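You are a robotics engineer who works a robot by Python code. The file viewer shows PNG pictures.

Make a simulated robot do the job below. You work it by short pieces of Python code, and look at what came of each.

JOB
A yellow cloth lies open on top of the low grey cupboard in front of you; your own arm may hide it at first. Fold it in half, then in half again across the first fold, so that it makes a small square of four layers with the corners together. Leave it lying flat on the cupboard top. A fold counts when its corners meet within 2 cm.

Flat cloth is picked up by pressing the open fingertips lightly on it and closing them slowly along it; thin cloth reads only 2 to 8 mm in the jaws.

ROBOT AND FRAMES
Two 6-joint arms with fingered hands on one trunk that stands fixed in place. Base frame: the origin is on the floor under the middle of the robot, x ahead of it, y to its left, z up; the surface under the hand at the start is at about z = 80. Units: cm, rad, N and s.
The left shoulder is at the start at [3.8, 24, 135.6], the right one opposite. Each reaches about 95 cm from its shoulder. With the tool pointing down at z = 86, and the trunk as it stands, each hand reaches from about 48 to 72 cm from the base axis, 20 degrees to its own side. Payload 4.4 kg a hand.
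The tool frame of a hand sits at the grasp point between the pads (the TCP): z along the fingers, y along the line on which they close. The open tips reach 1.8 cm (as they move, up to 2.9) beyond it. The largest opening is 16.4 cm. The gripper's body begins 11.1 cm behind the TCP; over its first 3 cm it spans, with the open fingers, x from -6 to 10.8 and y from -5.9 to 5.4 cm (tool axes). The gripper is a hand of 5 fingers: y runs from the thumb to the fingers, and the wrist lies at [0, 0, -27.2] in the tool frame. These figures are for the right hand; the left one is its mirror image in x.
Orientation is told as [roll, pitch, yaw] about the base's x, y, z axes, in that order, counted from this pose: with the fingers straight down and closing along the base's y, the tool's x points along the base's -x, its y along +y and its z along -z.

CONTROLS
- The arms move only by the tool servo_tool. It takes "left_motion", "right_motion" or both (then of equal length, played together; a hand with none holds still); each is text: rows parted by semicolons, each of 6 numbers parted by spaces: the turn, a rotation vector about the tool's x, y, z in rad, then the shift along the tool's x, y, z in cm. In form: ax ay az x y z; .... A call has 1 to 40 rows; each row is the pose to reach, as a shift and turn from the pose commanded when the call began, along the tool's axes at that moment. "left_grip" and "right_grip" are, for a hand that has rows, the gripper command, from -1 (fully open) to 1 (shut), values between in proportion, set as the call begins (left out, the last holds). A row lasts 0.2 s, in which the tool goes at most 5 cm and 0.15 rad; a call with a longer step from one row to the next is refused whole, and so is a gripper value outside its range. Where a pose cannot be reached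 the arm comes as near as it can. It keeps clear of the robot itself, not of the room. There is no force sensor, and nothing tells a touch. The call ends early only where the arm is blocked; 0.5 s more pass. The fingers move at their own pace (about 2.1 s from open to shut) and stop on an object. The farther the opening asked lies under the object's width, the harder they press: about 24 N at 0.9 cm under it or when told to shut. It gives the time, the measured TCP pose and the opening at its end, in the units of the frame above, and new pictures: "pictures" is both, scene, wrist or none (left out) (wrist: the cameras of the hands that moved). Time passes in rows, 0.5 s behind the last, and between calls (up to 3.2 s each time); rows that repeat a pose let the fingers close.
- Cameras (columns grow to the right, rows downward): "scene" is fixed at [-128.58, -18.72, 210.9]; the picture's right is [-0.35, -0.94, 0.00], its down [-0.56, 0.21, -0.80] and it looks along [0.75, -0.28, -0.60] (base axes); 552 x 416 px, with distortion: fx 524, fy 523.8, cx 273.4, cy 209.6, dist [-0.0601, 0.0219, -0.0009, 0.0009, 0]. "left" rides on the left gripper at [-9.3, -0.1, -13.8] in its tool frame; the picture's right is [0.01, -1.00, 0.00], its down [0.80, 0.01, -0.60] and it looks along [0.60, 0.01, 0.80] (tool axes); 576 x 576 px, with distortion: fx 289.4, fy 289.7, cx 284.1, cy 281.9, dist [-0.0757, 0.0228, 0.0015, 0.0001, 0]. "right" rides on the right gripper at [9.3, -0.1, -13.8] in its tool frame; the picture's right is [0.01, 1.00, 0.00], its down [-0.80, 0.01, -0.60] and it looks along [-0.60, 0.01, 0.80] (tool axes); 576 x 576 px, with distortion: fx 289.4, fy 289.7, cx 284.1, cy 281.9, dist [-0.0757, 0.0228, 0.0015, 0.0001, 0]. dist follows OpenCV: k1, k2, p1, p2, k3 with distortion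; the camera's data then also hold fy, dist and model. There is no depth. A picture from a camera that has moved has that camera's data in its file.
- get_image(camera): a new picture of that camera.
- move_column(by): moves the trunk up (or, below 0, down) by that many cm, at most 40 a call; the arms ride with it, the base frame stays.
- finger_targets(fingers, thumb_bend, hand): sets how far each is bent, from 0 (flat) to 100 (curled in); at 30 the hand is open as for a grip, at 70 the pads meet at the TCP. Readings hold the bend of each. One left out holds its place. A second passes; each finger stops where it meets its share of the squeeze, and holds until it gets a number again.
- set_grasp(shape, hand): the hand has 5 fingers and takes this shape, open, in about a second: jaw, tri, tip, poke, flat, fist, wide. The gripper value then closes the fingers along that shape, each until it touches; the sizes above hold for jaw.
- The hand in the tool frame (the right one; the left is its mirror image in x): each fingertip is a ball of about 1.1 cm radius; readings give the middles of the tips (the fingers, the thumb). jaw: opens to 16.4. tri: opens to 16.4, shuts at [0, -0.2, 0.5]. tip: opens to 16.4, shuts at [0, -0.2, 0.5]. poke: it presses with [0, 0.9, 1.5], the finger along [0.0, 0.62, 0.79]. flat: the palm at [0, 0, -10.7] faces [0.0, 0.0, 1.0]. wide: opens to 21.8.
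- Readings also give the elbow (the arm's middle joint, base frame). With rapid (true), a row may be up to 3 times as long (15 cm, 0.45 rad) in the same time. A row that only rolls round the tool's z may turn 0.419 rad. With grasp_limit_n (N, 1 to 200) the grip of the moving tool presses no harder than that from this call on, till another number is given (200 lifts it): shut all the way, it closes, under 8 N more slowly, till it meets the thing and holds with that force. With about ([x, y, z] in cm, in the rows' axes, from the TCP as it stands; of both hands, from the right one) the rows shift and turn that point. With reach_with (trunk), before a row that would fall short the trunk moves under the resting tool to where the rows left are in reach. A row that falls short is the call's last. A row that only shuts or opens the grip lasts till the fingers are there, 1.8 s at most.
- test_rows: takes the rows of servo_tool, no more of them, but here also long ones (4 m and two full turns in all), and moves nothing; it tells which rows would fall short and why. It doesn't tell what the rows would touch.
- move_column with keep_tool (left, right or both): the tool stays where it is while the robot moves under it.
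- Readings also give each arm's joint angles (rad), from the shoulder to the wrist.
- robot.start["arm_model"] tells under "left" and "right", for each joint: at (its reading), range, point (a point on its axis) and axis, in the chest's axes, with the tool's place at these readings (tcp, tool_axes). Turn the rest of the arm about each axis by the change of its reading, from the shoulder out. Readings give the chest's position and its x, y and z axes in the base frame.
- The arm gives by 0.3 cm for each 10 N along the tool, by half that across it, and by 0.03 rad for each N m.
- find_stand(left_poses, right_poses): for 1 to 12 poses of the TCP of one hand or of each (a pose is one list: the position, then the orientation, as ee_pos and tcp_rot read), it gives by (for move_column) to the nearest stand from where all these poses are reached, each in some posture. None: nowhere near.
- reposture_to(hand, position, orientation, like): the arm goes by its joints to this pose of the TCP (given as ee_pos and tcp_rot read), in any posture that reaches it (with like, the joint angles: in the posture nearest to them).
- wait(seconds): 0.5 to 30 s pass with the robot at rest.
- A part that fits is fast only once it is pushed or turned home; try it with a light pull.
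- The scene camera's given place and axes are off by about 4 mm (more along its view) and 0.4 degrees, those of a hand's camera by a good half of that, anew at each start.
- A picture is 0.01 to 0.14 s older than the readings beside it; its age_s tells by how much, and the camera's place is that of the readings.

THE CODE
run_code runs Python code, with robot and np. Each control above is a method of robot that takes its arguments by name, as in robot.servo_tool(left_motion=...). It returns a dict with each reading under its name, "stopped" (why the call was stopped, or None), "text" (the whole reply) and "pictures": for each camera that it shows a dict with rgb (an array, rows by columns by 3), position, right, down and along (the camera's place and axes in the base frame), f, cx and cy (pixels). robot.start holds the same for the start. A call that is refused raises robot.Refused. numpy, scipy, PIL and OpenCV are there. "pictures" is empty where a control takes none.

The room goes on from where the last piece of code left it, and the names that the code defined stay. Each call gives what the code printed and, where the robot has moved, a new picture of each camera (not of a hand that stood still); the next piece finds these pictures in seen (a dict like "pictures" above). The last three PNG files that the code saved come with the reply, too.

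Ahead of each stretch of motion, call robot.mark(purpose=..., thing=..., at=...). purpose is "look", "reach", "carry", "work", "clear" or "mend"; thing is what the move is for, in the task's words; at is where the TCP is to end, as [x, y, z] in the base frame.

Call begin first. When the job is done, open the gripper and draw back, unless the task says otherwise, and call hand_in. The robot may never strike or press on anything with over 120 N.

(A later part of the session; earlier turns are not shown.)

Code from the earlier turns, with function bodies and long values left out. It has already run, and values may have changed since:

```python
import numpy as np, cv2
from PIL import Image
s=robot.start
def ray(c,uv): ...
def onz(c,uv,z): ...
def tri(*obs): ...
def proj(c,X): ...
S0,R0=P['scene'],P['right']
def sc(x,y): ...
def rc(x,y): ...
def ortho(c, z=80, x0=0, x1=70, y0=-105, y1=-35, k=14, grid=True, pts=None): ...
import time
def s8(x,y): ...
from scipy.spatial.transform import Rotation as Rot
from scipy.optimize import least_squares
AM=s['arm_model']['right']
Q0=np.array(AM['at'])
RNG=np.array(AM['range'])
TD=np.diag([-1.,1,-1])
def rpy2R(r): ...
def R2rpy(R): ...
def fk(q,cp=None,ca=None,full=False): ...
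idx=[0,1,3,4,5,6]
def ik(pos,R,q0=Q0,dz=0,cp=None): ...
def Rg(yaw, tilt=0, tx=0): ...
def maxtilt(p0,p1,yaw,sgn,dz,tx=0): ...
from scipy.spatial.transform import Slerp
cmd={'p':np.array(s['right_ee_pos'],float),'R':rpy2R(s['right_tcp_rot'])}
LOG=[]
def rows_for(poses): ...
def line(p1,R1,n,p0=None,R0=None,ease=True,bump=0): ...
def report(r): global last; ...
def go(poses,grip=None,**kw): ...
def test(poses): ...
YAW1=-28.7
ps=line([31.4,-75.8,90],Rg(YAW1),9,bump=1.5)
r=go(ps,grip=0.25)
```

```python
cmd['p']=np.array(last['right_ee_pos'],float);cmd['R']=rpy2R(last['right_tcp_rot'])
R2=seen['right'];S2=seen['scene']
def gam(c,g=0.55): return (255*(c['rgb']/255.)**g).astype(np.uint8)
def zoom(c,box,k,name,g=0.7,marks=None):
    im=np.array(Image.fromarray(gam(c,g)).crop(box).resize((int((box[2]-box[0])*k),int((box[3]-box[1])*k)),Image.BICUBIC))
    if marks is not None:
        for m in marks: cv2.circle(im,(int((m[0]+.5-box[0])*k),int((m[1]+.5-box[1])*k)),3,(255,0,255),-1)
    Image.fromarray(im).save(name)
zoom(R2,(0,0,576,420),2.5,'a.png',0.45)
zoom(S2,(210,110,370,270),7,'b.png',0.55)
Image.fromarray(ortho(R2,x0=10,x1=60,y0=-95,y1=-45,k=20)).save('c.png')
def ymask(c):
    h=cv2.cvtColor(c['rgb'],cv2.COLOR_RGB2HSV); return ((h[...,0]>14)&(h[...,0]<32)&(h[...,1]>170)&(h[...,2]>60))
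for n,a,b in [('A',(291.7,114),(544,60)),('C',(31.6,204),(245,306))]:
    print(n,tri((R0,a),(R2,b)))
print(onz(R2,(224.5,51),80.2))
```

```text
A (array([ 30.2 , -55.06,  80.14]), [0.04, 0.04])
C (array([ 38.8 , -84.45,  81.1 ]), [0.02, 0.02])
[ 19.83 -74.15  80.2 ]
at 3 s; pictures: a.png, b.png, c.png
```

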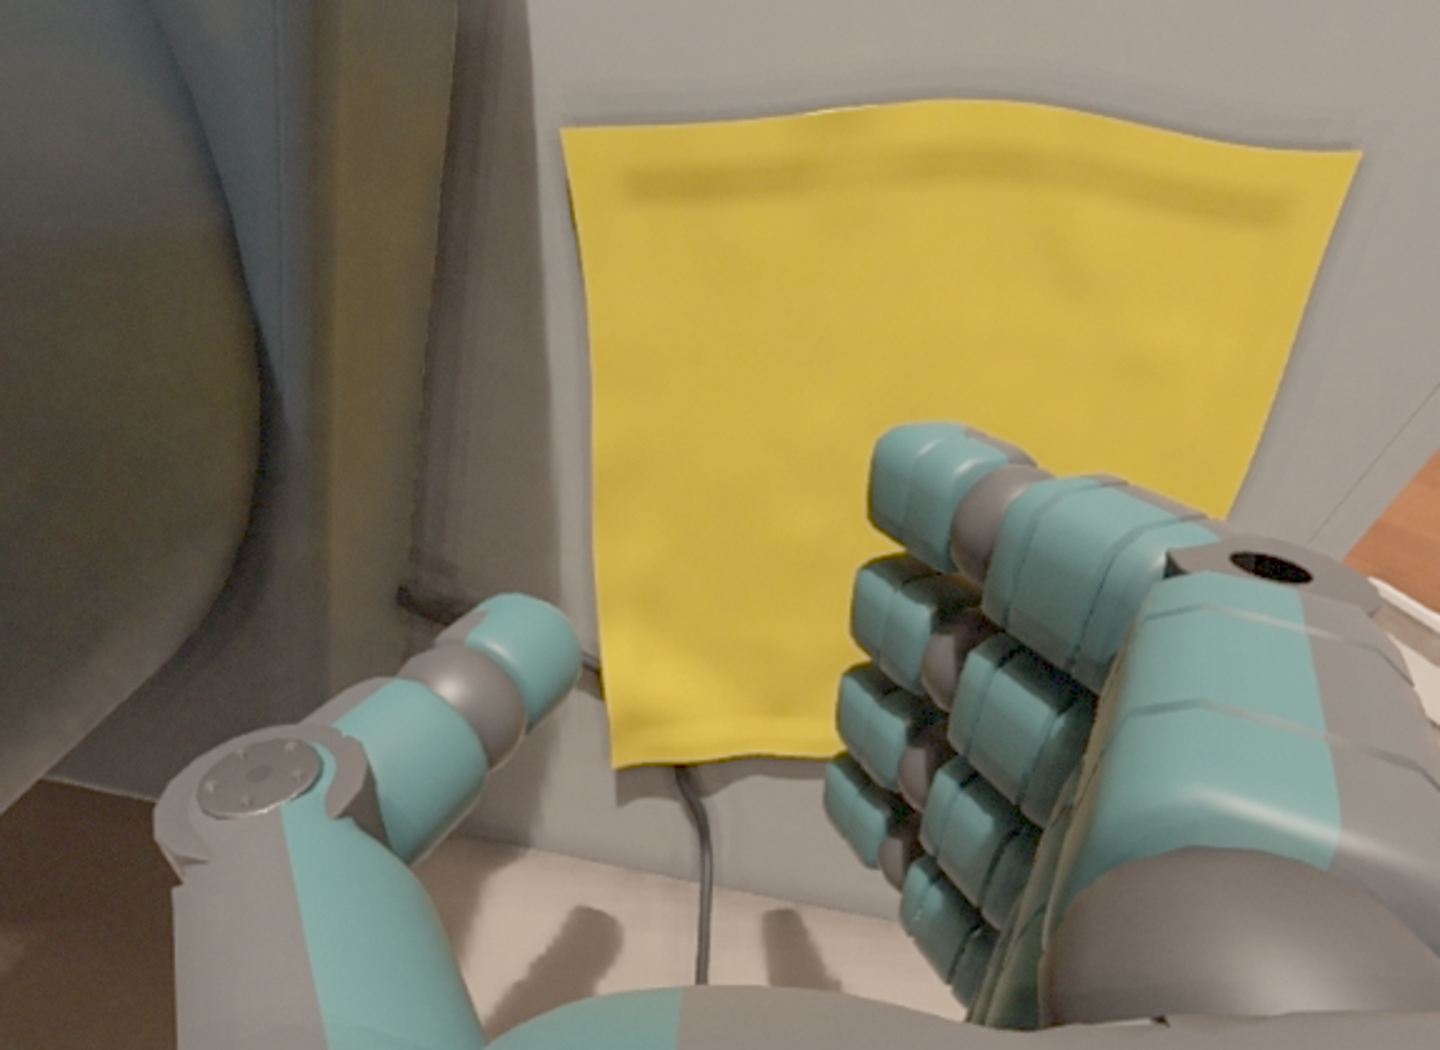

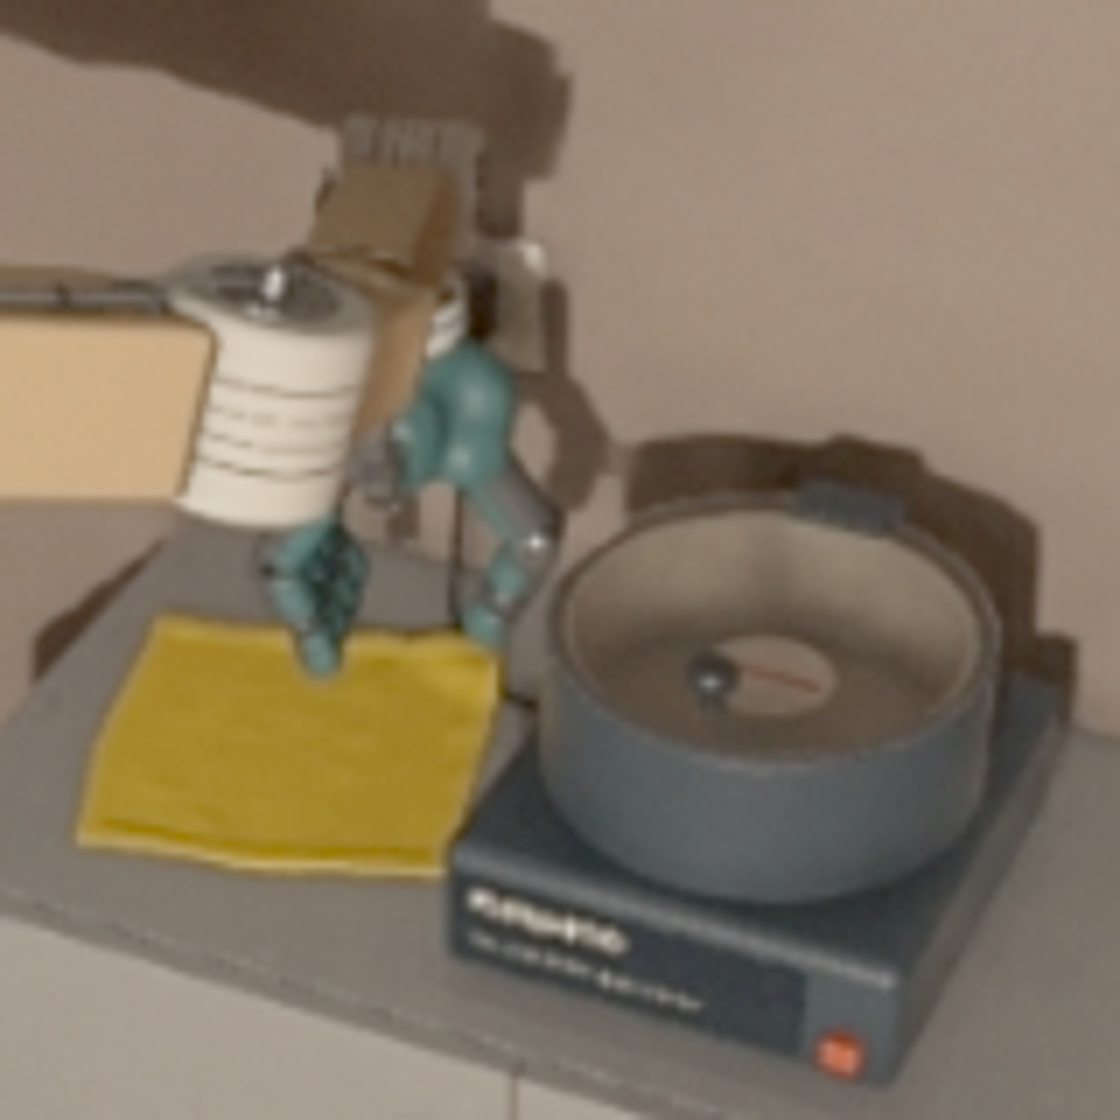

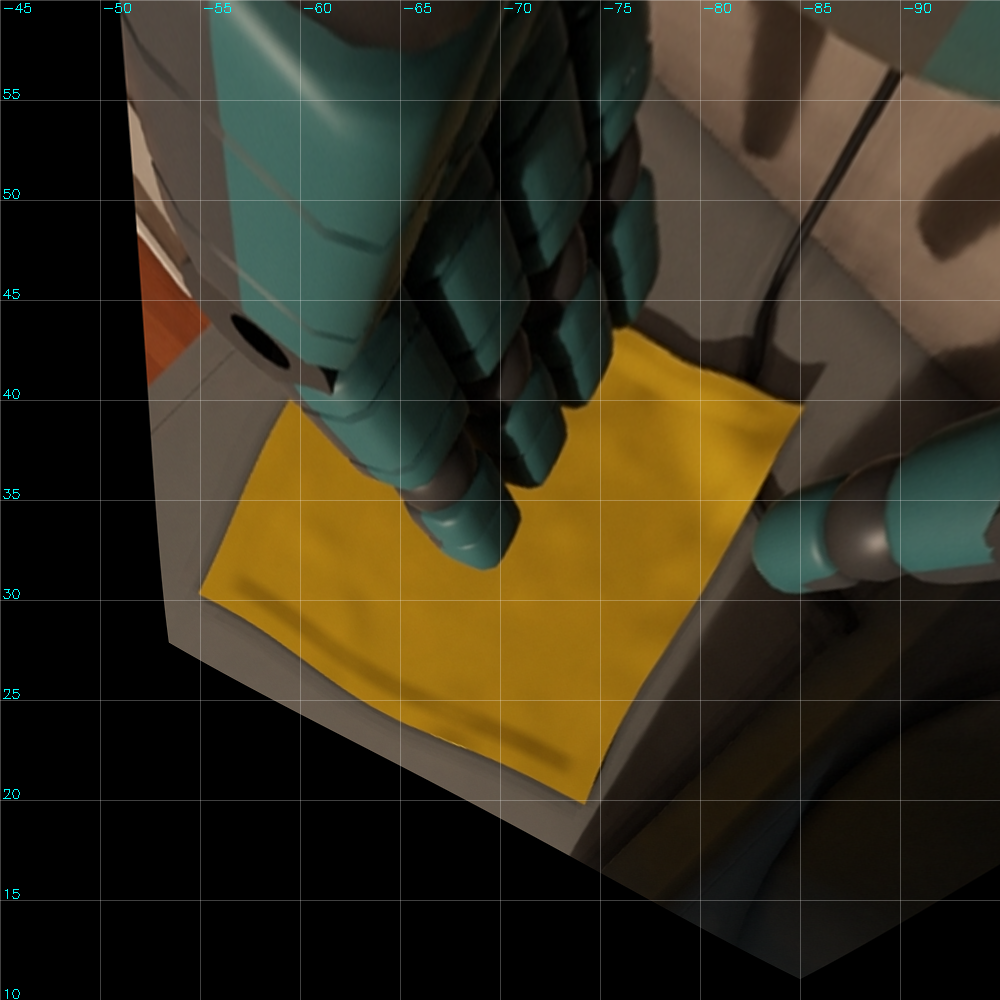

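```python
mk=[]
e1=np.array([1,-1,0])/2**.5
for t in np.arange(0,29,1.):
    for z in (80,87.7): mk.append(np.array([13.4,-71.7,z])+e1*t)
for a in np.radians(np.arange(0,360,5)):
    for z in (87.7,97): mk.append([14.6+12.2*np.cos(a),-90.7+12.2*np.sin(a),z])
mk=np.array(mk)
def vis(c,X):
    Y=X-c['position'];d=Y@c['along'];return X[(d>1)&(np.hypot(Y@c['right'],Y@c['down'])<1.6*d)]
zoom(R2,(0,0,400,400),3,'a.png',0.4,proj(R2,vis(R2,mk)))
zoom(S2,(210,110,370,270),7,'b.png',0.55,proj(S2,mk))
def totool(X): return (np.array(X)-cmd['p'])@cmd['R']
x,e=tri((R2,(103.5,309.5)),(S2,(210+535/7-.5,110+542/7-.5)));print('thumb disc',x,e,totool(x))
# outline of the knuckle in the planes x_tool=0,1,1.5
o,d=ray(R2,(61.5,328));o=totool(o);d=d@cmd['R']
for xt in (0,.7,1.5): print(o+d*(xt-o[0])/d[0])
o,d=ray(R2,(103.5,309.5));o=totool(o);d=d@cmd['R']
for xt in (1,1.5,2): print('disc',o+d*(xt-o[0])/d[0])
o,d=ray(R2,(70,420));o=totool(o);d=d@cmd['R']
for xt in (0,.7,1.5): print('prox',o+d*(xt-o[0])/d[0])
```

```text
thumb disc [ 26.35 -81.46  96.17] [0.54, 0.54] [ 1.44 -7.41 -5.74]
[  0.   -10.21  -4.73]
[ 0.7  -9.47 -5.39]
[ 1.5  -8.61 -6.14]
disc [ 1.   -7.93 -4.53]
disc [ 1.5  -7.47 -5.07]
disc [ 2.   -7.01 -5.61]
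prox [ 0.   -7.29 -8.93]
prox [ 0.7  -6.76 -9.28]
prox [ 1.5  -6.15 -9.67]
at 3 s; pictures: a.png, b.png
```

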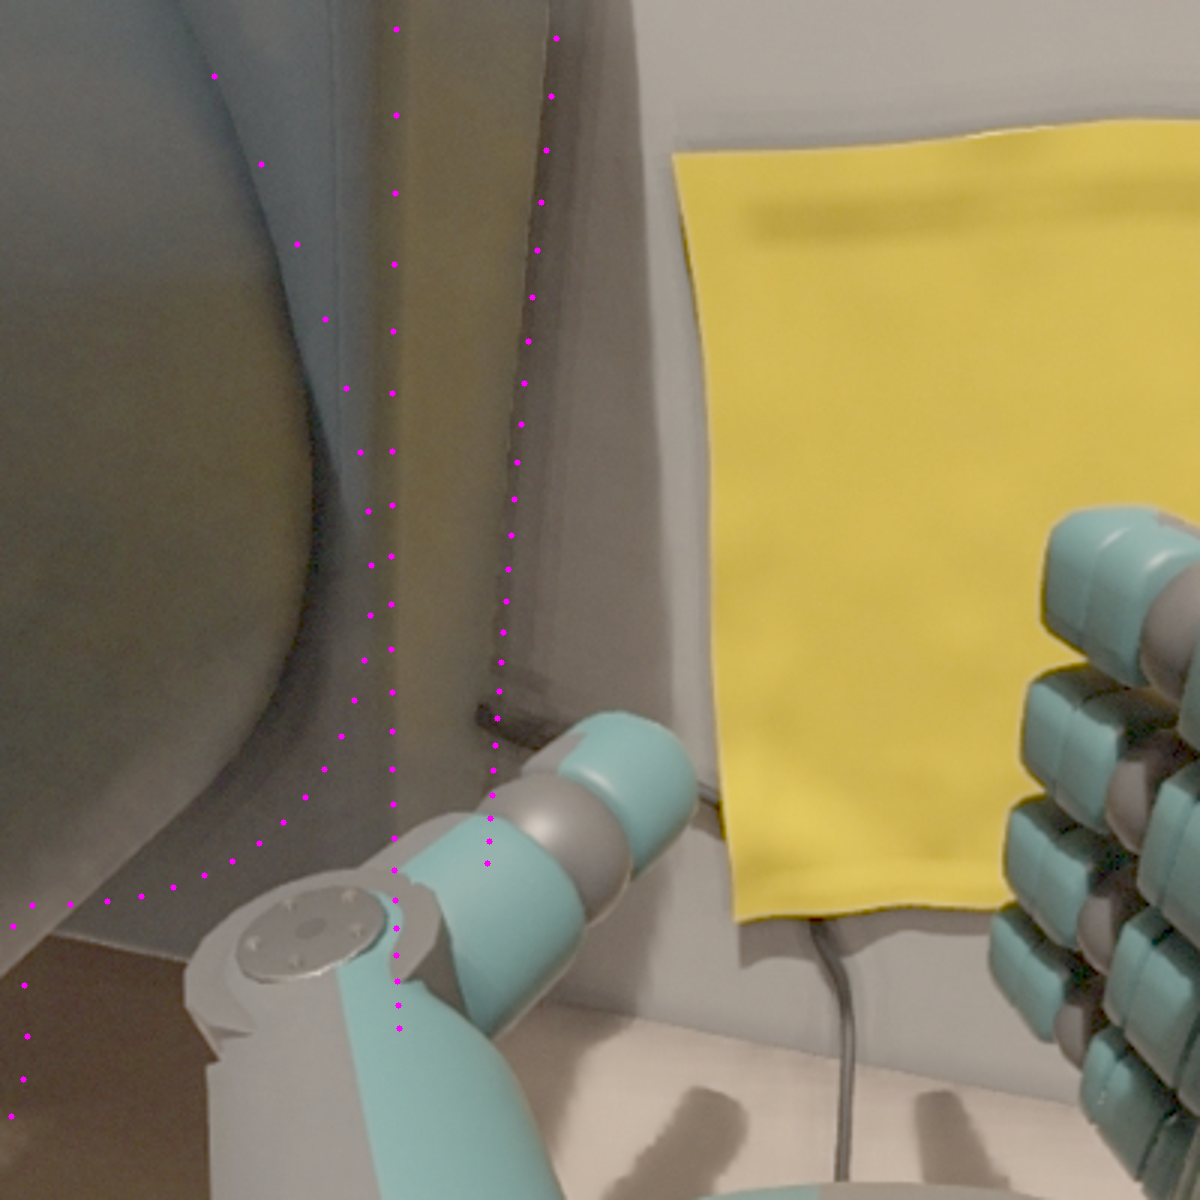

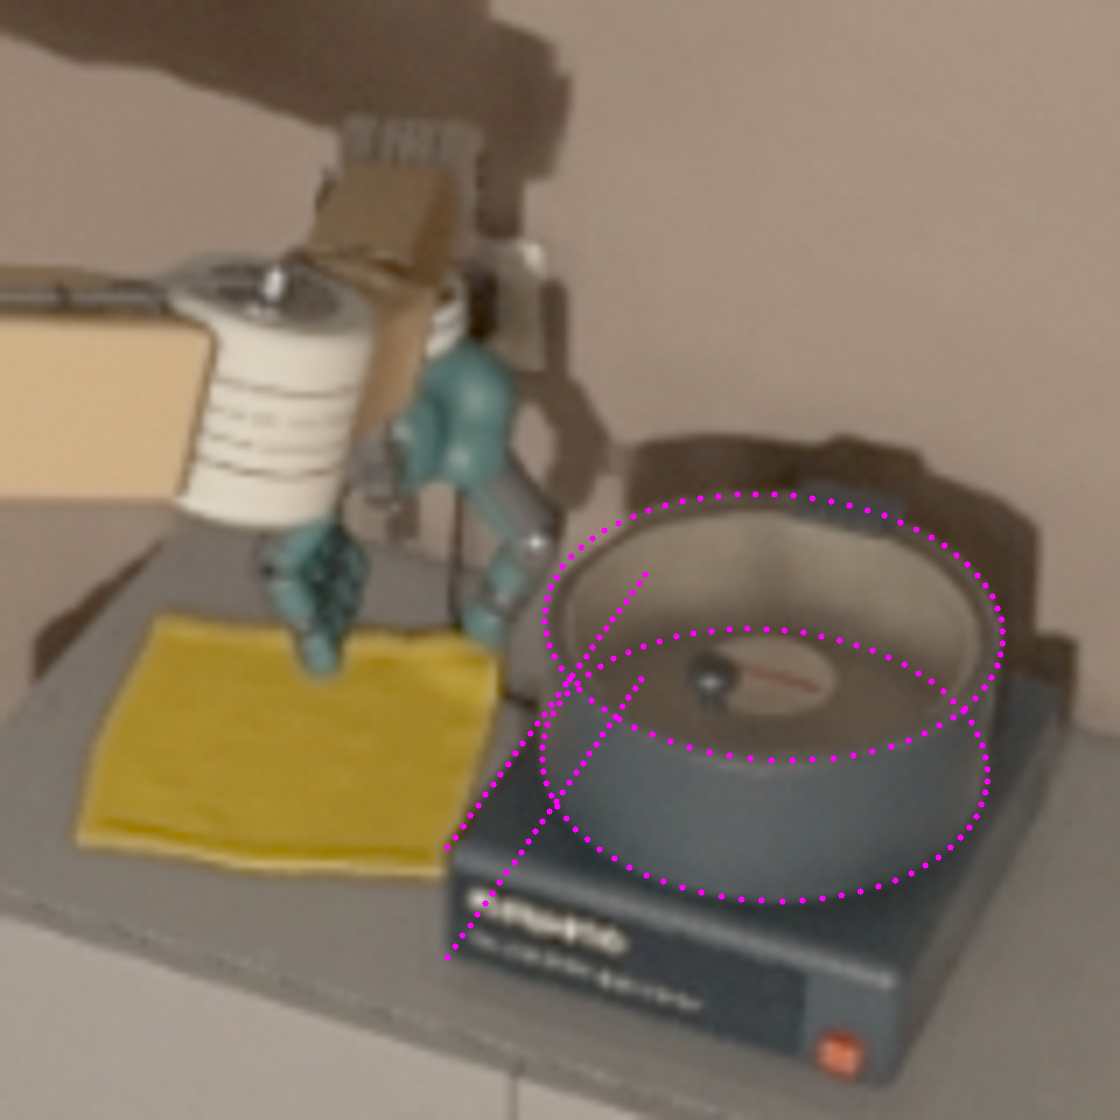

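```python
def g4(gap): return 1-2*gap/16.4
robot.mark(purpose='reach',thing='yellow cloth, middle of its right edge',at=[31.55,-76.45,84.3])
r=go(line([31.55,-76.45,84.3],Rg(YAW1),4),grip=g4(3.5))
```

```text
t 4.4 stopped None pos [ 31.56 -76.58  84.22] err [ 0.01 -0.13 -0.08] rot err [ 0.   -0.11  0.01] gap 3.71 bend [61.0, 61.0]
 tips [[4.25, 2.86, 0.6], [1.37, 2.89, 0.58], [-1.33, 2.87, 0.62], [-4.26, 2.88, 0.61], [-0.01, -3.17, 0.28]] q [0.038, 1.147, 0.0, 0.927, -1.936, 1.339, 1.487]
 tips world [[29.21, -72.03, 83.61], [31.75, -73.39, 83.64], [34.11, -74.7, 83.6], [36.68, -76.1, 83.62], [30.05, -79.37, 83.94]]
at 4 s; pictures: scene, right
```

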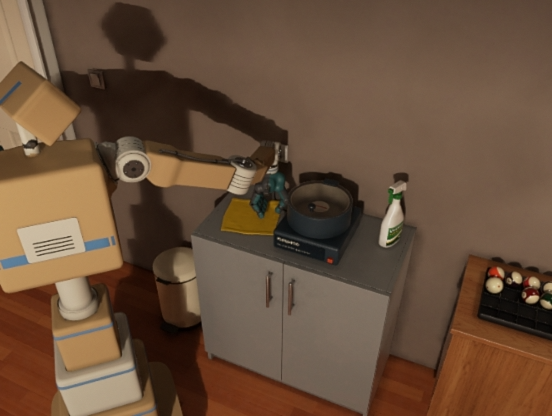

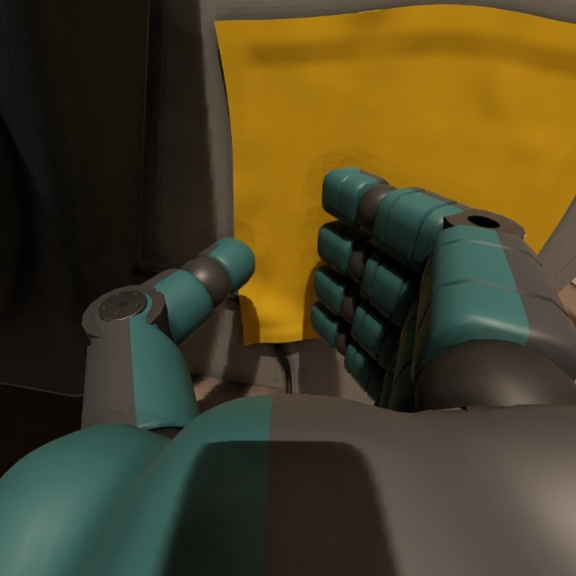

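```python
R3=seen['right'];S3=seen['scene']
def meas(): return np.array(last['right_ee_pos']),rpy2R(last['right_tcp_rot'])
def toolpt(c,uv,xt):
    p,R=meas();o,d=ray(c,uv);o=(o-p)@R;d=d@R;return o+d*(xt-o[0])/d[0]
k=toolpt(R3,(122.5,305),1.45);print('disc',k)
p,R=meas()
kn=p+R@np.array([1.3,k[1]-1.65,k[2]]);print('knuckle outer',kn,'clear',(kn[0]+kn[1]+58.3)/2**.5)
print('D',tri((R2,(224.5,51)),(R3,(215,21))),'C',tri((R0,(31.6,204)),(R2,(245,306)),(R3,(245,345))))
def outline(c,z=80.15):
    m=ymask(c).astype(np.uint8);m=cv2.morphologyEx(m,cv2.MORPH_OPEN,np.ones((3,3)))
    cs,_=cv2.findContours(m,cv2.RETR_EXTERNAL,cv2.CHAIN_APPROX_NONE);cc=max(cs,key=cv2.contourArea)[:,0]
    return np.array([onz(c,tuple(q),z) for q in cc[::3].astype(float)])
O=np.array([34.6,-69.8,80.]);U=np.array([np.cos(np.radians(YAW1)),np.sin(np.radians(YAW1)),0]);W=np.array([-U[1],U[0],0])  # U far, W left
def uw(X): X=np.array(X)-O;return np.stack([X@U,X@W,X[...,2]],-1)
def xyz(u,w,z): return O+u*U+w*W+[0,0,z]
for n,X in dict(A=[30.2,-55.06,80.14],B=onz(R0,rc(416,554),80.15),C=[38.8,-84.45,81.1],D=[19.83,-74.15,80.2]).items(): print(n,uw(X))
for c in (R0,R2,R3):
    o=uw(outline(c));e=o[(o[:,1]<-8)&(abs(o[:,0])<2)];print(e[::2,:2].round(2).tolist())
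print('tips',uw(np.array(last['right_fingertips'])@R.T+p))
zoom(R3,(0,0,400,400),3,'a.png',0.4,proj(R3,vis(R3,mk)))
```

```text
disc [ 1.45 -6.83 -4.95]
knuckle outer [ 26.34 -83.39  89.16] clear 0.8859893980732085
D (array([ 19.98, -73.98,  81.32]), [0.04, 0.04]) C (array([ 38.73, -84.31,  81.29]), [0.05, 0.06, 0.06])
A [-10.94  10.82   0.14]
B [11.14 10.65  0.15]
C [ 10.72 -10.83   1.1 ]
D [-10.87 -10.91   0.2 ]
[[-1.91, -10.88], [-1.34, -10.93], [-0.75, -10.99], [-0.2, -10.96], [0.41, -11.02], [1.03, -11.09], [1.66, -11.15]]
[[-1.84, -10.76], [-1.33, -10.8], [-0.81, -10.84], [-0.28, -10.89], [0.27, -10.93], [0.83, -10.97], [1.4, -11.02], [1.99, -10.98]]
[[-1.82, -10.76], [-1.41, -10.73], [-0.99, -10.77], [-0.55, -10.8], [-0.11, -10.84], [0.35, -10.88], [0.81, -10.78], [0.97, -10.38], [1.28, -9.97], [1.77, -9.71]]
tips [[ -3.66  -4.55   3.61]
 [ -0.78  -4.52   3.64]
 [  1.92  -4.54   3.6 ]
 [  4.85  -4.53   3.62]
 [  0.6  -10.58   3.94]]
at 4 s; pictures: a.png
```

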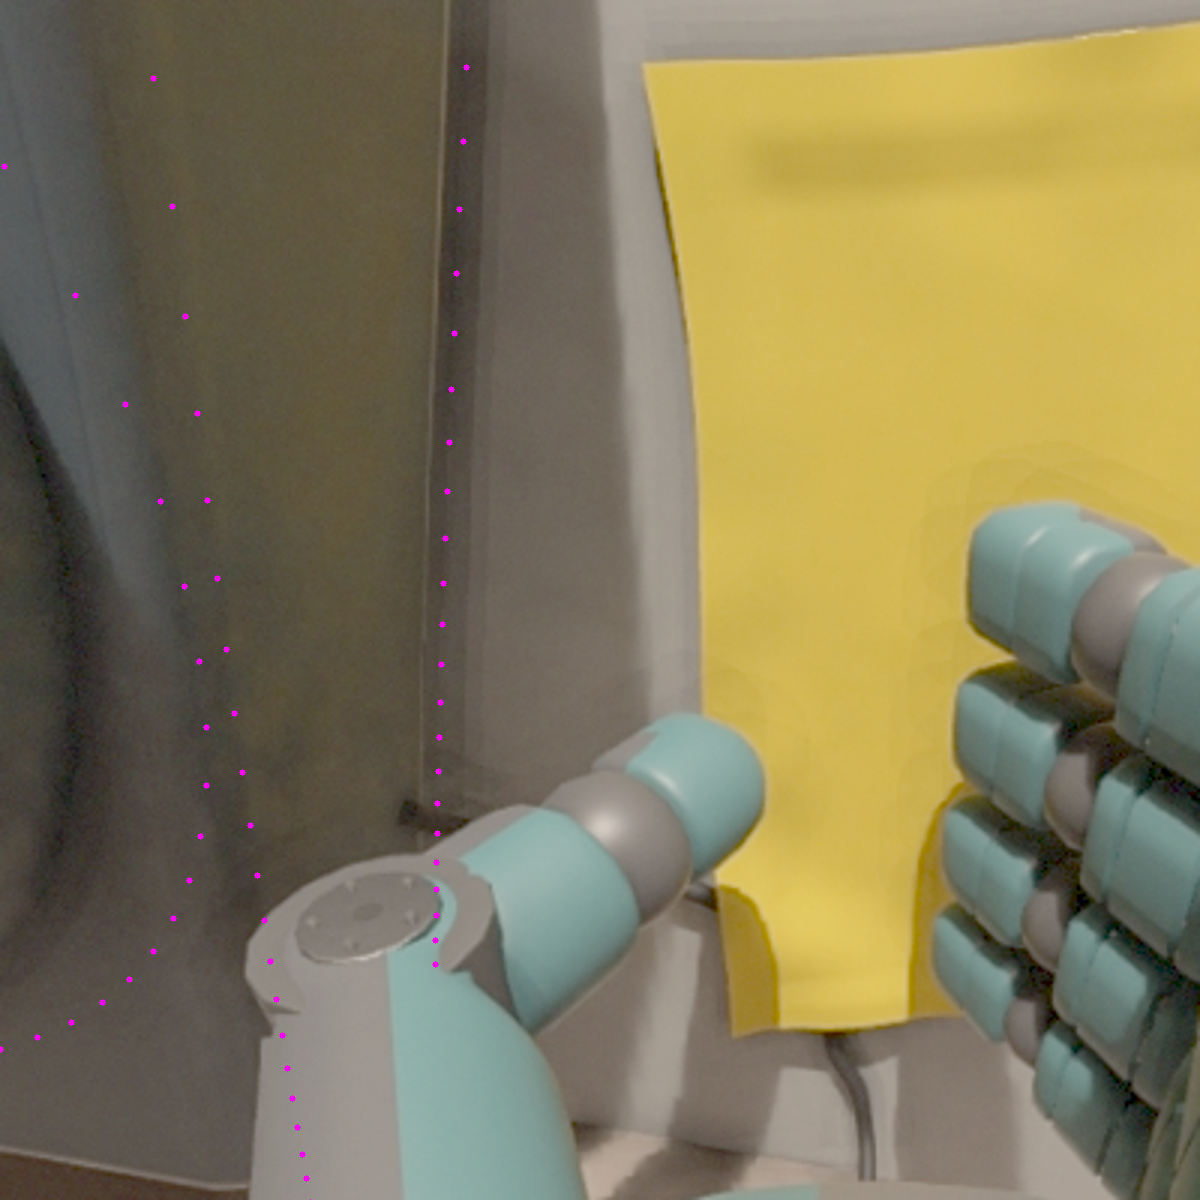

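```python
def rep2():
    p,R=meas();print(' tcp uw',uw(p),'tips uw',uw(np.array(last['right_fingertips'])@R.T+p).round(2).tolist())
tgt=np.array([31.62,-76.3,81.85])
robot.mark(purpose='reach',thing='yellow cloth, middle of its right edge',at=tgt.tolist())
r=go(line(tgt,Rg(YAW1,1.2),4));rep2()
```

```text
t 5.7 stopped None pos [ 31.4  -76.58  82.09] err [-0.22 -0.28  0.24] rot err [ 0.51 -0.23  0.  ] gap 3.68 bend [61.0, 61.0]
 tips [[4.25, 2.86, 0.6], [1.37, 2.89, 0.58], [-1.33, 2.87, 0.62], [-4.26, 2.88, 0.61], [0.03, -3.12, 0.37]] q [0.086, 1.098, 0.0, 0.834, -1.967, 1.314, 1.428]
 tips world [[29.05, -72.03, 81.51], [31.59, -73.38, 81.54], [33.95, -74.7, 81.51], [36.53, -76.09, 81.53], [29.88, -79.3, 81.68]]
 tcp uw [ 0.45 -7.48  2.09] tips uw [[-3.8, -4.62, 1.51], [-0.92, -4.59, 1.54], [1.78, -4.61, 1.51], [4.71, -4.6, 1.53], [0.42, -10.6, 1.68]]
at 6 s; pictures: scene, right
```

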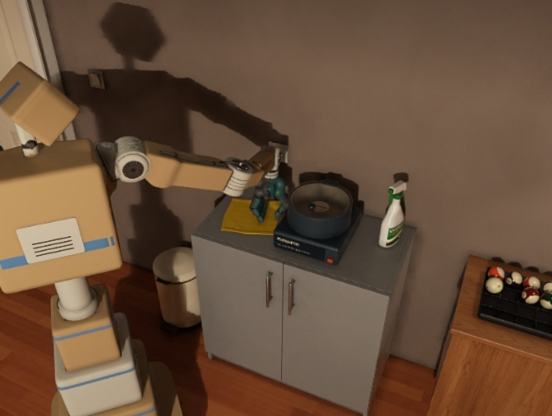

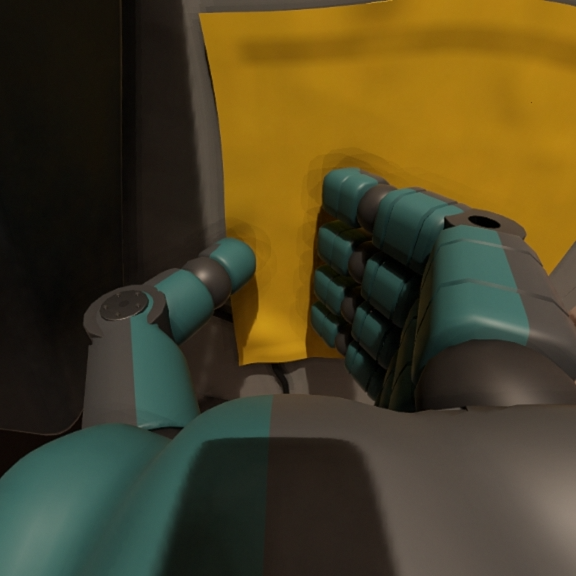

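```python
tgt=np.array([31.47,-76.46,81.85])
r=go(line(tgt,Rg(YAW1,-0.4),2));rep2()
```

```text
t 6.5 stopped None pos [ 31.41 -76.61  82.11] err [-0.06 -0.15  0.26] rot err [-0.11 -0.12 -0.28] gap 3.44 bend [61.0, 62.0]
 tips [[4.33, 2.94, 0.79], [1.42, 2.87, 0.66], [-1.39, 2.89, 0.8], [-4.34, 2.93, 0.7], [0.03, -3.12, 0.37]] q [0.086, 1.096, 0.0, 0.845, -1.988, 1.316, 1.44]
 tips world [[29.0, -71.97, 81.3], [31.53, -73.41, 81.43], [34.01, -74.73, 81.3], [36.62, -76.1, 81.4], [29.9, -79.34, 81.76]]
 tcp uw [ 0.47 -7.51  2.11] tips uw [[-3.87, -4.59, 1.3], [-0.96, -4.65, 1.43], [1.85, -4.61, 1.3], [4.8, -4.56, 1.4], [0.46, -10.63, 1.76]]
at 7 s; pictures: scene
```

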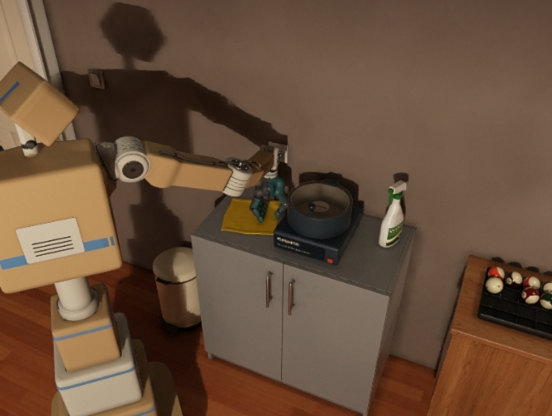

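```python
robot.mark(purpose='work',thing='yellow cloth: pinch the right edge',at=cmd['p'].tolist())
r=go([(cmd['p'].copy(),cmd['R'])],grip=1,grasp_limit_n=7,pictures='wrist');rep2()
print(r['text'][-400:])
c=r['pictures']['right'];zoom(c,(100,0,500,400),3,'a.png',0.6)
```

```text
t 7.2 stopped None pos [ 31.56 -76.66  82.11] err [ 0.09 -0.2   0.26] rot err [ 0.   -0.12 -0.28] gap 2.26 bend [65.0, 64.0]
 tips [[4.34, 2.25, 0.61], [1.32, 2.2, 0.55], [-1.4, 2.18, 0.61], [-4.28, 2.25, 0.57], [0.09, -2.53, 0.29]] q [0.086, 1.096, 0.0, 0.845, -1.991, 1.316, 1.44]
 tips world [[28.81, -72.62, 81.48], [31.45, -74.1, 81.54], [33.83, -75.41, 81.49], [36.39, -76.72, 81.53], [30.28, -78.84, 81.84]]
 tcp uw [ 0.63 -7.48  2.11] tips uw [[-3.72, -5.25, 1.48], [-0.7, -5.29, 1.54], [2.02, -5.29, 1.49], [4.9, -5.21, 1.53], [0.55, -10.01, 1.84]]
2.2, 0.55], [-1.4, 2.18, 0.61], [-4.28, 2.25, 0.57], [0.09, -2.53, 0.29]]
right_joint angles: [0.086, 1.096, 0.0, 0.845, -1.991, 1.316, 1.44]
right_elbow: [7.8, -55.3, 118.98]
right joints allow a turn about the tool's z of: [1.571, -4.363]
trunk travel left (down, up): [-60.0, 14.2]
chest position: [0.75, -0.07, 134.65]
chest axes: [[1.0, 0.0, -0.0097], [0.0, 1.0, 0.0016], [0.0097, -0.0016, 1.0]]
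at 7 s; pictures: scene, right, a.png
```

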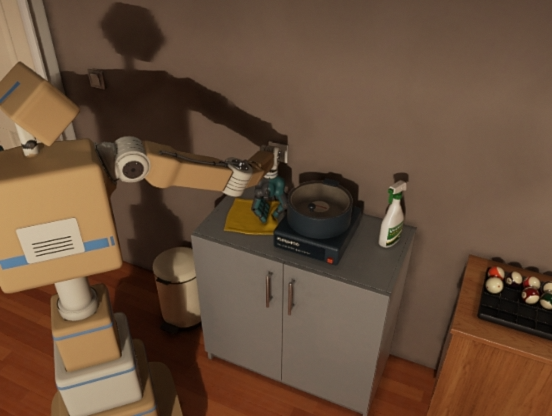

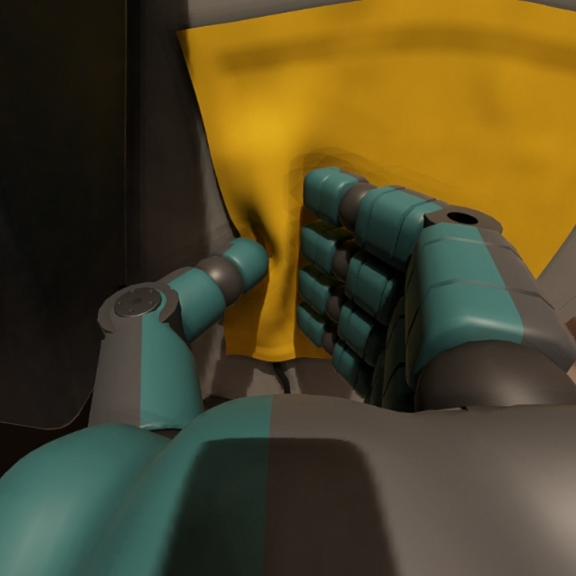

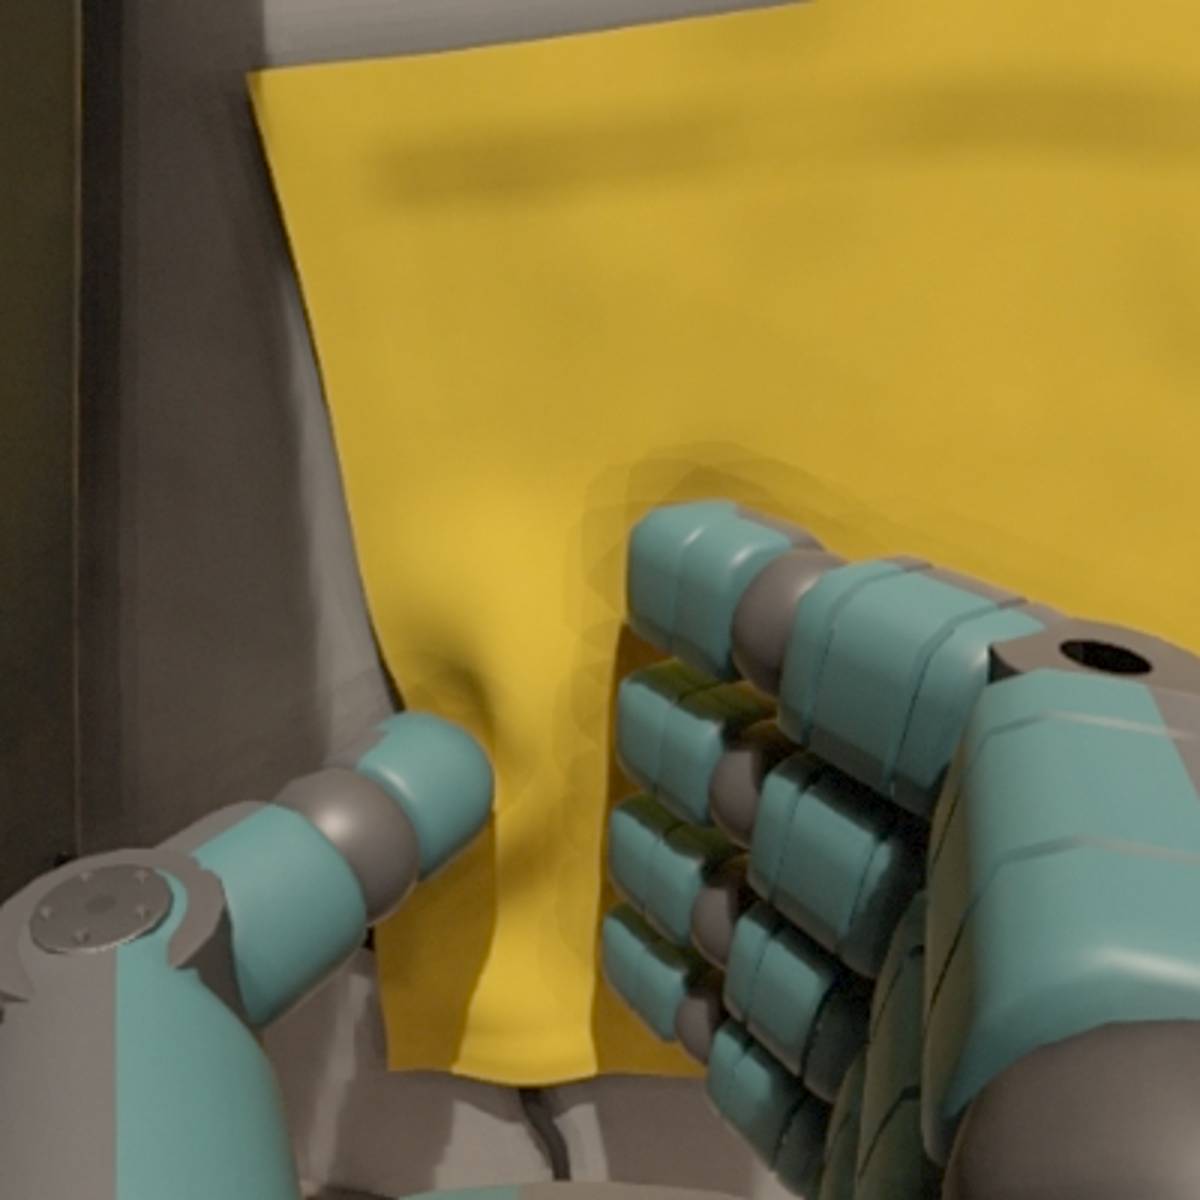

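```python
def look(cam='right'):
    r=robot.get_image(camera=cam);return r
r=look();print(r['text'][:1500])
c=r['pictures']['right'];zoom(c,(100,0,500,400),3,'a.png',0.6)
```

```text
taken
at 8 s; pictures: a.png
```

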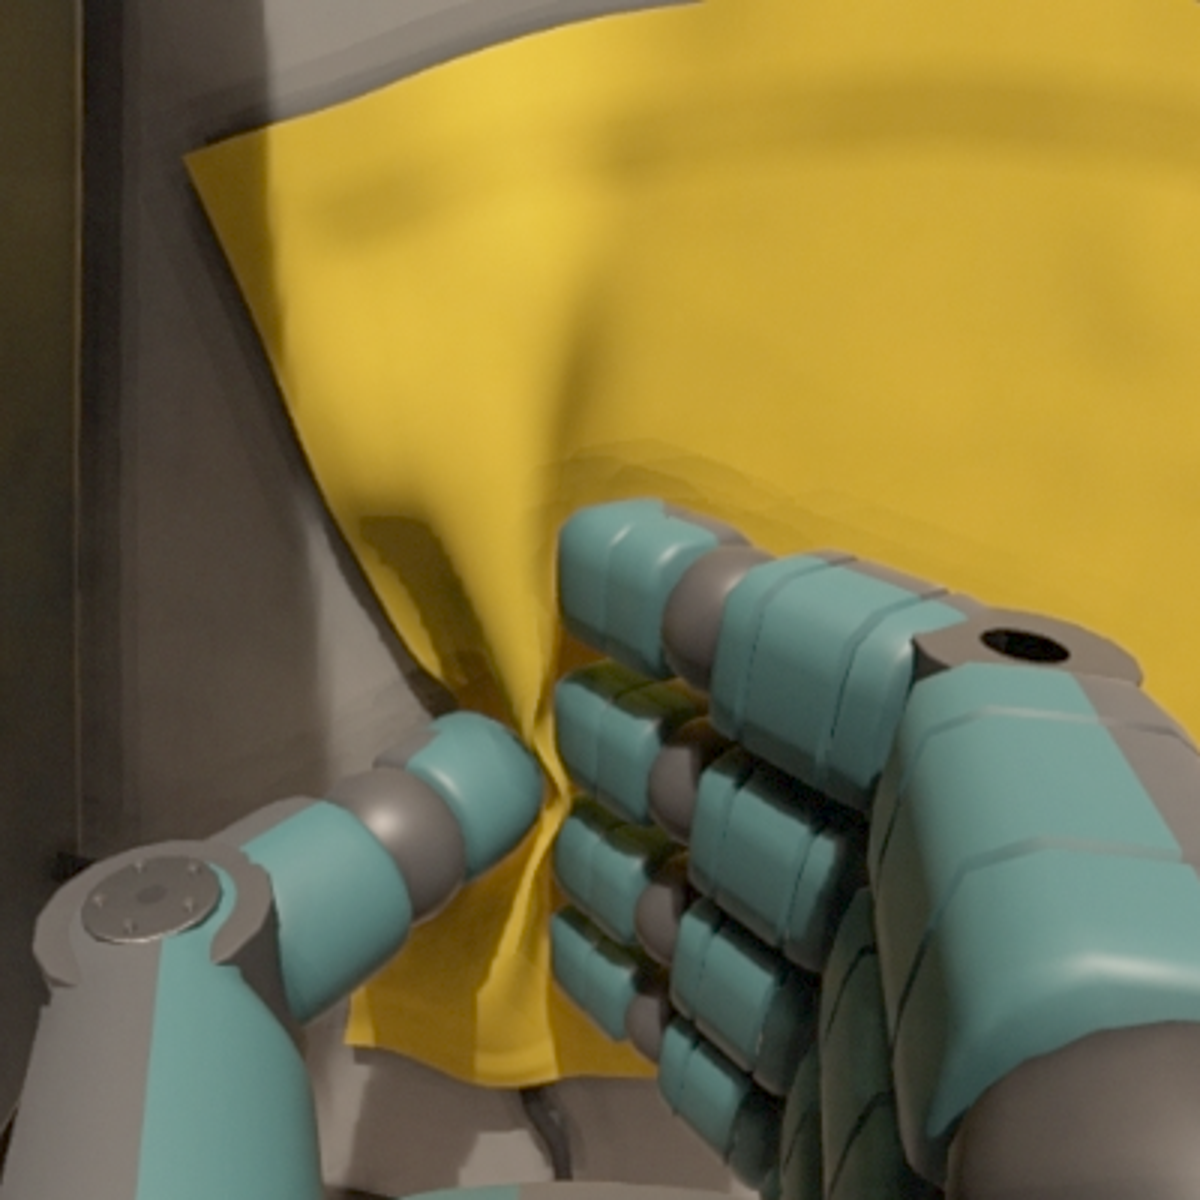

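```python
R4=r['pictures']['right'];S4=look('scene')['pictures']['scene']
print('D',uw(onz(R4,(161,52),80.3)),'C',uw(onz(R4,(215,347),81)))
for n,p in dict(A=(0,0)).items(): pass
src='''
import numpy as np
from scipy.spatial.transform import Rotation as Rot
G=981.
class Cloth:
    def __init__(s,N=19,L=21.7,c=1.5,cs=1500.,csh=300.,mu=0.6,damp=3.,dt=4e-4):
        s.N=N;s.h=L/(N-1);g=np.linspace(-L/2,L/2,N)
        s.x=np.stack([*np.meshgrid(g,g,indexing='ij'),np.zeros((N,N))],-1).reshape(-1,3);s.x0=s.x.copy();s.v=np.zeros_like(s.x)
        s.mu=mu;s.damp=damp;s.dt=dt;s.att={};I=np.arange(N*N).reshape(N,N);h=s.h
        import scipy.sparse as sp
        E=[(I[:-1].ravel(),I[1:].ravel(),cs),(I[:,:-1].ravel(),I[:,1:].ravel(),cs),(I[:-1,:-1].ravel(),I[1:,1:].ravel(),csh),(I[1:,:-1].ravel(),I[:-1,1:].ravel(),csh)]
        a=np.concatenate([e[0] for e in E]);b=np.concatenate([e[1] for e in E]);s.k=np.concatenate([np.full(len(e[0]),e[2]**2/h**2) for e in E])
        n=len(a);s.D=sp.csr_matrix((np.r_[np.ones(n),-np.ones(n)],(np.r_[np.arange(n),np.arange(n)],np.r_[b,a])),shape=(n,N*N));s.Dt=s.D.T.tocsr()
        s.l0=np.linalg.norm(s.D@s.x,axis=1)
        d2=sp.diags([1,-2,1],[0,1,2],shape=(N-2,N));d1=sp.diags([-1,1],[0,1],shape=(N-1,N));Id=sp.eye(N)
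        A=sp.kron(d2,Id);B=sp.kron(Id,d2);C=sp.kron(d1,d1)
        s.K=((A.T@A+B.T@B+2*C.T@C)*G*c**3/h**4).tocsr()
        s.ai=np.zeros(0,int);s.al=np.zeros((0,3))
    def attach(s,idx,p,R):
        s.ai=np.array(idx,int);s.al=(s.x[s.ai]-p)@R
    def step(s,p=None,R=None,sph=None,pins=None,muf=1.0):
        dt=s.dt;e=s.D@s.x;l=np.sqrt((e*e).sum(1));u=e/l[:,None];ev=s.D@s.v
        f=s.k*(l-s.l0+ 2e-4*(ev*u).sum(1))
        a=-(s.Dt@(u*f[:,None]))-s.K@(s.x+1e-3*s.v)-s.damp*s.v;a[:,2]-=G
        v=s.v+dt*a
        if sph is not None:
            C,r,V=sph;xn=s.x+dt*v;d=xn[:,None]-C[None];dd=np.sqrt((d*d).sum(2));pen=r[None]-dd;j=pen.argmax(1);m=np.nonzero(pen[np.arange(len(j)),j]>0)[0]
            if len(m):
                j=j[m];n=d[m,j]/dd[m,j][:,None];dv=np.minimum(pen[m,j]/dt*.5,60);vr=v[m]-V[j];vt=vr-n*(vr*n).sum(1)[:,None];nt=np.linalg.norm(vt,axis=1)+1e-9
                v[m]+=n*dv[:,None]-vt*np.minimum(1,muf*dv/nt)[:,None]
        m=np.nonzero(s.x[:,2]+dt*v[:,2]<0)[0]
        dv=-(s.x[m,2]/dt+v[m,2]);v[m,2]+=dv;nt=np.hypot(v[m,0],v[m,1])+1e-9;v[m,:2]*=np.maximum(0,1-s.mu*dv/nt)[:,None]
        if len(s.ai): v[s.ai]=(p+s.al@R.T-s.x[s.ai])/dt
        if pins is not None: v[pins[0]]=(pins[1]-s.x[pins[0]])/dt
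        s.v=v;s.x=s.x+dt*v
    def near(s,u,w): return int(np.argmin(np.hypot(s.x0[:,0]-u,s.x0[:,1]-w)))
    def corners(s): N=s.N;return s.x[[N-1,N*N-1,N*(N-1),0]]  # A,B,C,D
def HR(tilt):  # hand axes in (u,w,z); tilt>0: wrist leans to +w
    return np.diag([-1.,1,-1])@Rot.from_euler('x',tilt,degrees=True).as_matrix()
def hand(gf,gt):
    # spheres in the tool frame, gf/gt = extra opening of the finger and thumb side
    C=[];r=[]
    for x in (4.3,1.4,-1.4,-4.3):
        t=np.array([x,1.15+gf,.62]);k=np.array([x,6.0+gf*.3,-5.])
        for a in (0,.15,.3,.5,.75,1): C.append(t*(1-a)+k*a);r.append(1.15+.3*a)
    t=np.array([0,-1.45-gt,.3]);k=np.array([0,-6.2-gt*.35,-5.])
    for a in (0,.15,.3,.5,.75,1): C.append(t*(1-a)+k*a);r.append(1.4)
    return np.array(C),np.array(r)
def run(cl,path,T,pins=None):
    # path(a)-> p,tilt,gf,gt
    n=int(T/cl.dt);K=25;prev=None
    def st(a):
        p,t,gf,gt=path(a);R=HR(t);C,r=hand(gf,gt);return np.array(p,float),R,p+C@R.T,r
    A=st(0)
    for i in range(0,n,K):
        B=st(min(1,(i+K)/n));V=(B[2]-A[2])/(K*cl.dt)
        for k in range(1,K+1):
            b=k/K
            cl.step(A[0]*(1-b)+B[0]*b,A[1]*(1-b)+B[1]*b,(A[2]*(1-b)+B[2]*b,A[3],V),None if pins is None else pins(min(1,(i+k)/n)))
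        A=B
'''
open('csim.py','w').write(src)
import importlib,sys;sys.path.insert(0,'.');import csim;importlib.reload(csim)
import copy
def pinch(**kw):
    cl=csim.Cloth(**kw);cl.x[:,2]+=0.15*np.exp(-((cl.x0[:,1]+7.6)/1.5)**2)
    it=cl.near(0,-10.8);fs=[cl.near(u,-4.7) for u in (-4.3,-1.4,1.4,4.3)];idx=np.array([it]+fs);X0=cl.x0[idx].copy()
    D=np.array([[0,2.0,0]]+[[0,-2.0,0]]*4)
    p=np.array([0,-7.6,1.8])
    csim.run(cl,lambda a:(p,0,1.75*(1-a),1.7*(1-a)),.6,pins=lambda a:(idx,X0+D*a))
    m=np.nonzero((np.hypot(cl.x[:,0]/1.5,(cl.x[:,1]+7.7))<1.0)&(cl.x[:,2]>.7))[0]
    cl.attach(m,p,csim.HR(0));return cl,m
t=time.time();cl,m=pinch(c=1.5);print(time.time()-t,cl.x0[m],cl.x[m],cl.corners())
```

```text
D [ -9.52 -12.95   0.3 ] C [  8.98 -12.7    1.  ]
2.67352557182312 [] [] [[-10.86   8.82   0.  ]
 [ 10.88   8.81   0.  ]
 [  9.73 -12.91   0.  ]
 [ -9.61 -12.93   0.  ]]
at 8 s; pictures: none, as the robot has not moved
```

```python
def tris(N):
    I=np.arange(N*N).reshape(N,N);return np.r_[np.stack([I[:-1,:-1],I[1:,:-1],I[1:,1:]],-1).reshape(-1,3),np.stack([I[:-1,:-1],I[1:,1:],I[:-1,1:]],-1).reshape(-1,3)]
def render(cl,az=-60,el=35,size=(330,260),k=11,ctr=(0,2,2),hp=None,txt=''):
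    a,e=np.radians([az,el]);vd=np.array([np.cos(e)*np.cos(a),np.cos(e)*np.sin(a),np.sin(e)]);rt=np.array([-np.sin(a),np.cos(a),0]);up=np.cross(vd,rt)
    im=np.full((size[1],size[0],3),110,np.uint8);X=cl.x-ctr;T=tris(cl.N)
    P2=np.c_[size[0]/2+k*X@rt,size[1]/2-k*X@up];n=np.cross(X[T[:,1]]-X[T[:,0]],X[T[:,2]]-X[T[:,0]]);n/=np.linalg.norm(n,axis=1)[:,None]+1e-9
    dep=(X[T].mean(1)@vd)+np.where(cl.x0[T].mean(1)[:,1]>2,-30,0);L=np.array([-.5,.3,.8])
    for i in np.argsort(dep):
        sh=.45+.55*abs(n[i]@L);col=np.array([235,190,30]) if n[i]@vd>0 else np.array([90,170,240])
        cv2.fillConvexPoly(im,(P2[T[i]]*8).astype(np.int32),tuple(int(v) for v in col*sh),cv2.LINE_AA,3)
    N=cl.N
    for j in (N*(N-1),0): cv2.circle(im,tuple(P2[j].astype(int).tolist()),3,(255,0,0),-1)
    cv2.polylines(im,[P2[np.arange(N)*N].astype(np.int32)],False,(255,0,0),1)
    cv2.putText(im,txt,(3,12),0,.4,(255,255,255),1)
    return im
def camrender(cl,c):
    X=xyz(0,0,0.15)+cl.x[:,:1]*U+cl.x[:,1:2]*W+cl.x[:,2:]*np.array([0,0,1]);P2=proj(c,X);im=np.array(Image.fromarray(gam(c,.7)).resize((c['rgb'].shape[1]*2,c['rgb'].shape[0]*2)));N=cl.N;P2=(P2*2).reshape(N,N,2)
    for i in range(N):
        cv2.polylines(im,[P2[i].astype(np.int32),P2[:,i].astype(np.int32)],False,(0,0,255),1,cv2.LINE_AA)
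    return im
N=cl.N;print(cl.x.reshape(N,N,3)[N//2,:8])
Image.fromarray(camrender(cl,R4)).save('a.png')
```

```text
[[  0.    -8.85   0.  ]
 [ -0.09 -10.18   0.  ]
 [  0.71  -9.48   0.  ]
 [ -0.14  -8.83   0.  ]
 [  0.05  -7.73   0.  ]
 [ -0.    -6.58   0.  ]
 [  0.    -5.41   0.  ]
 [  0.    -4.23   0.  ]]
at 8 s; pictures: a.png
```

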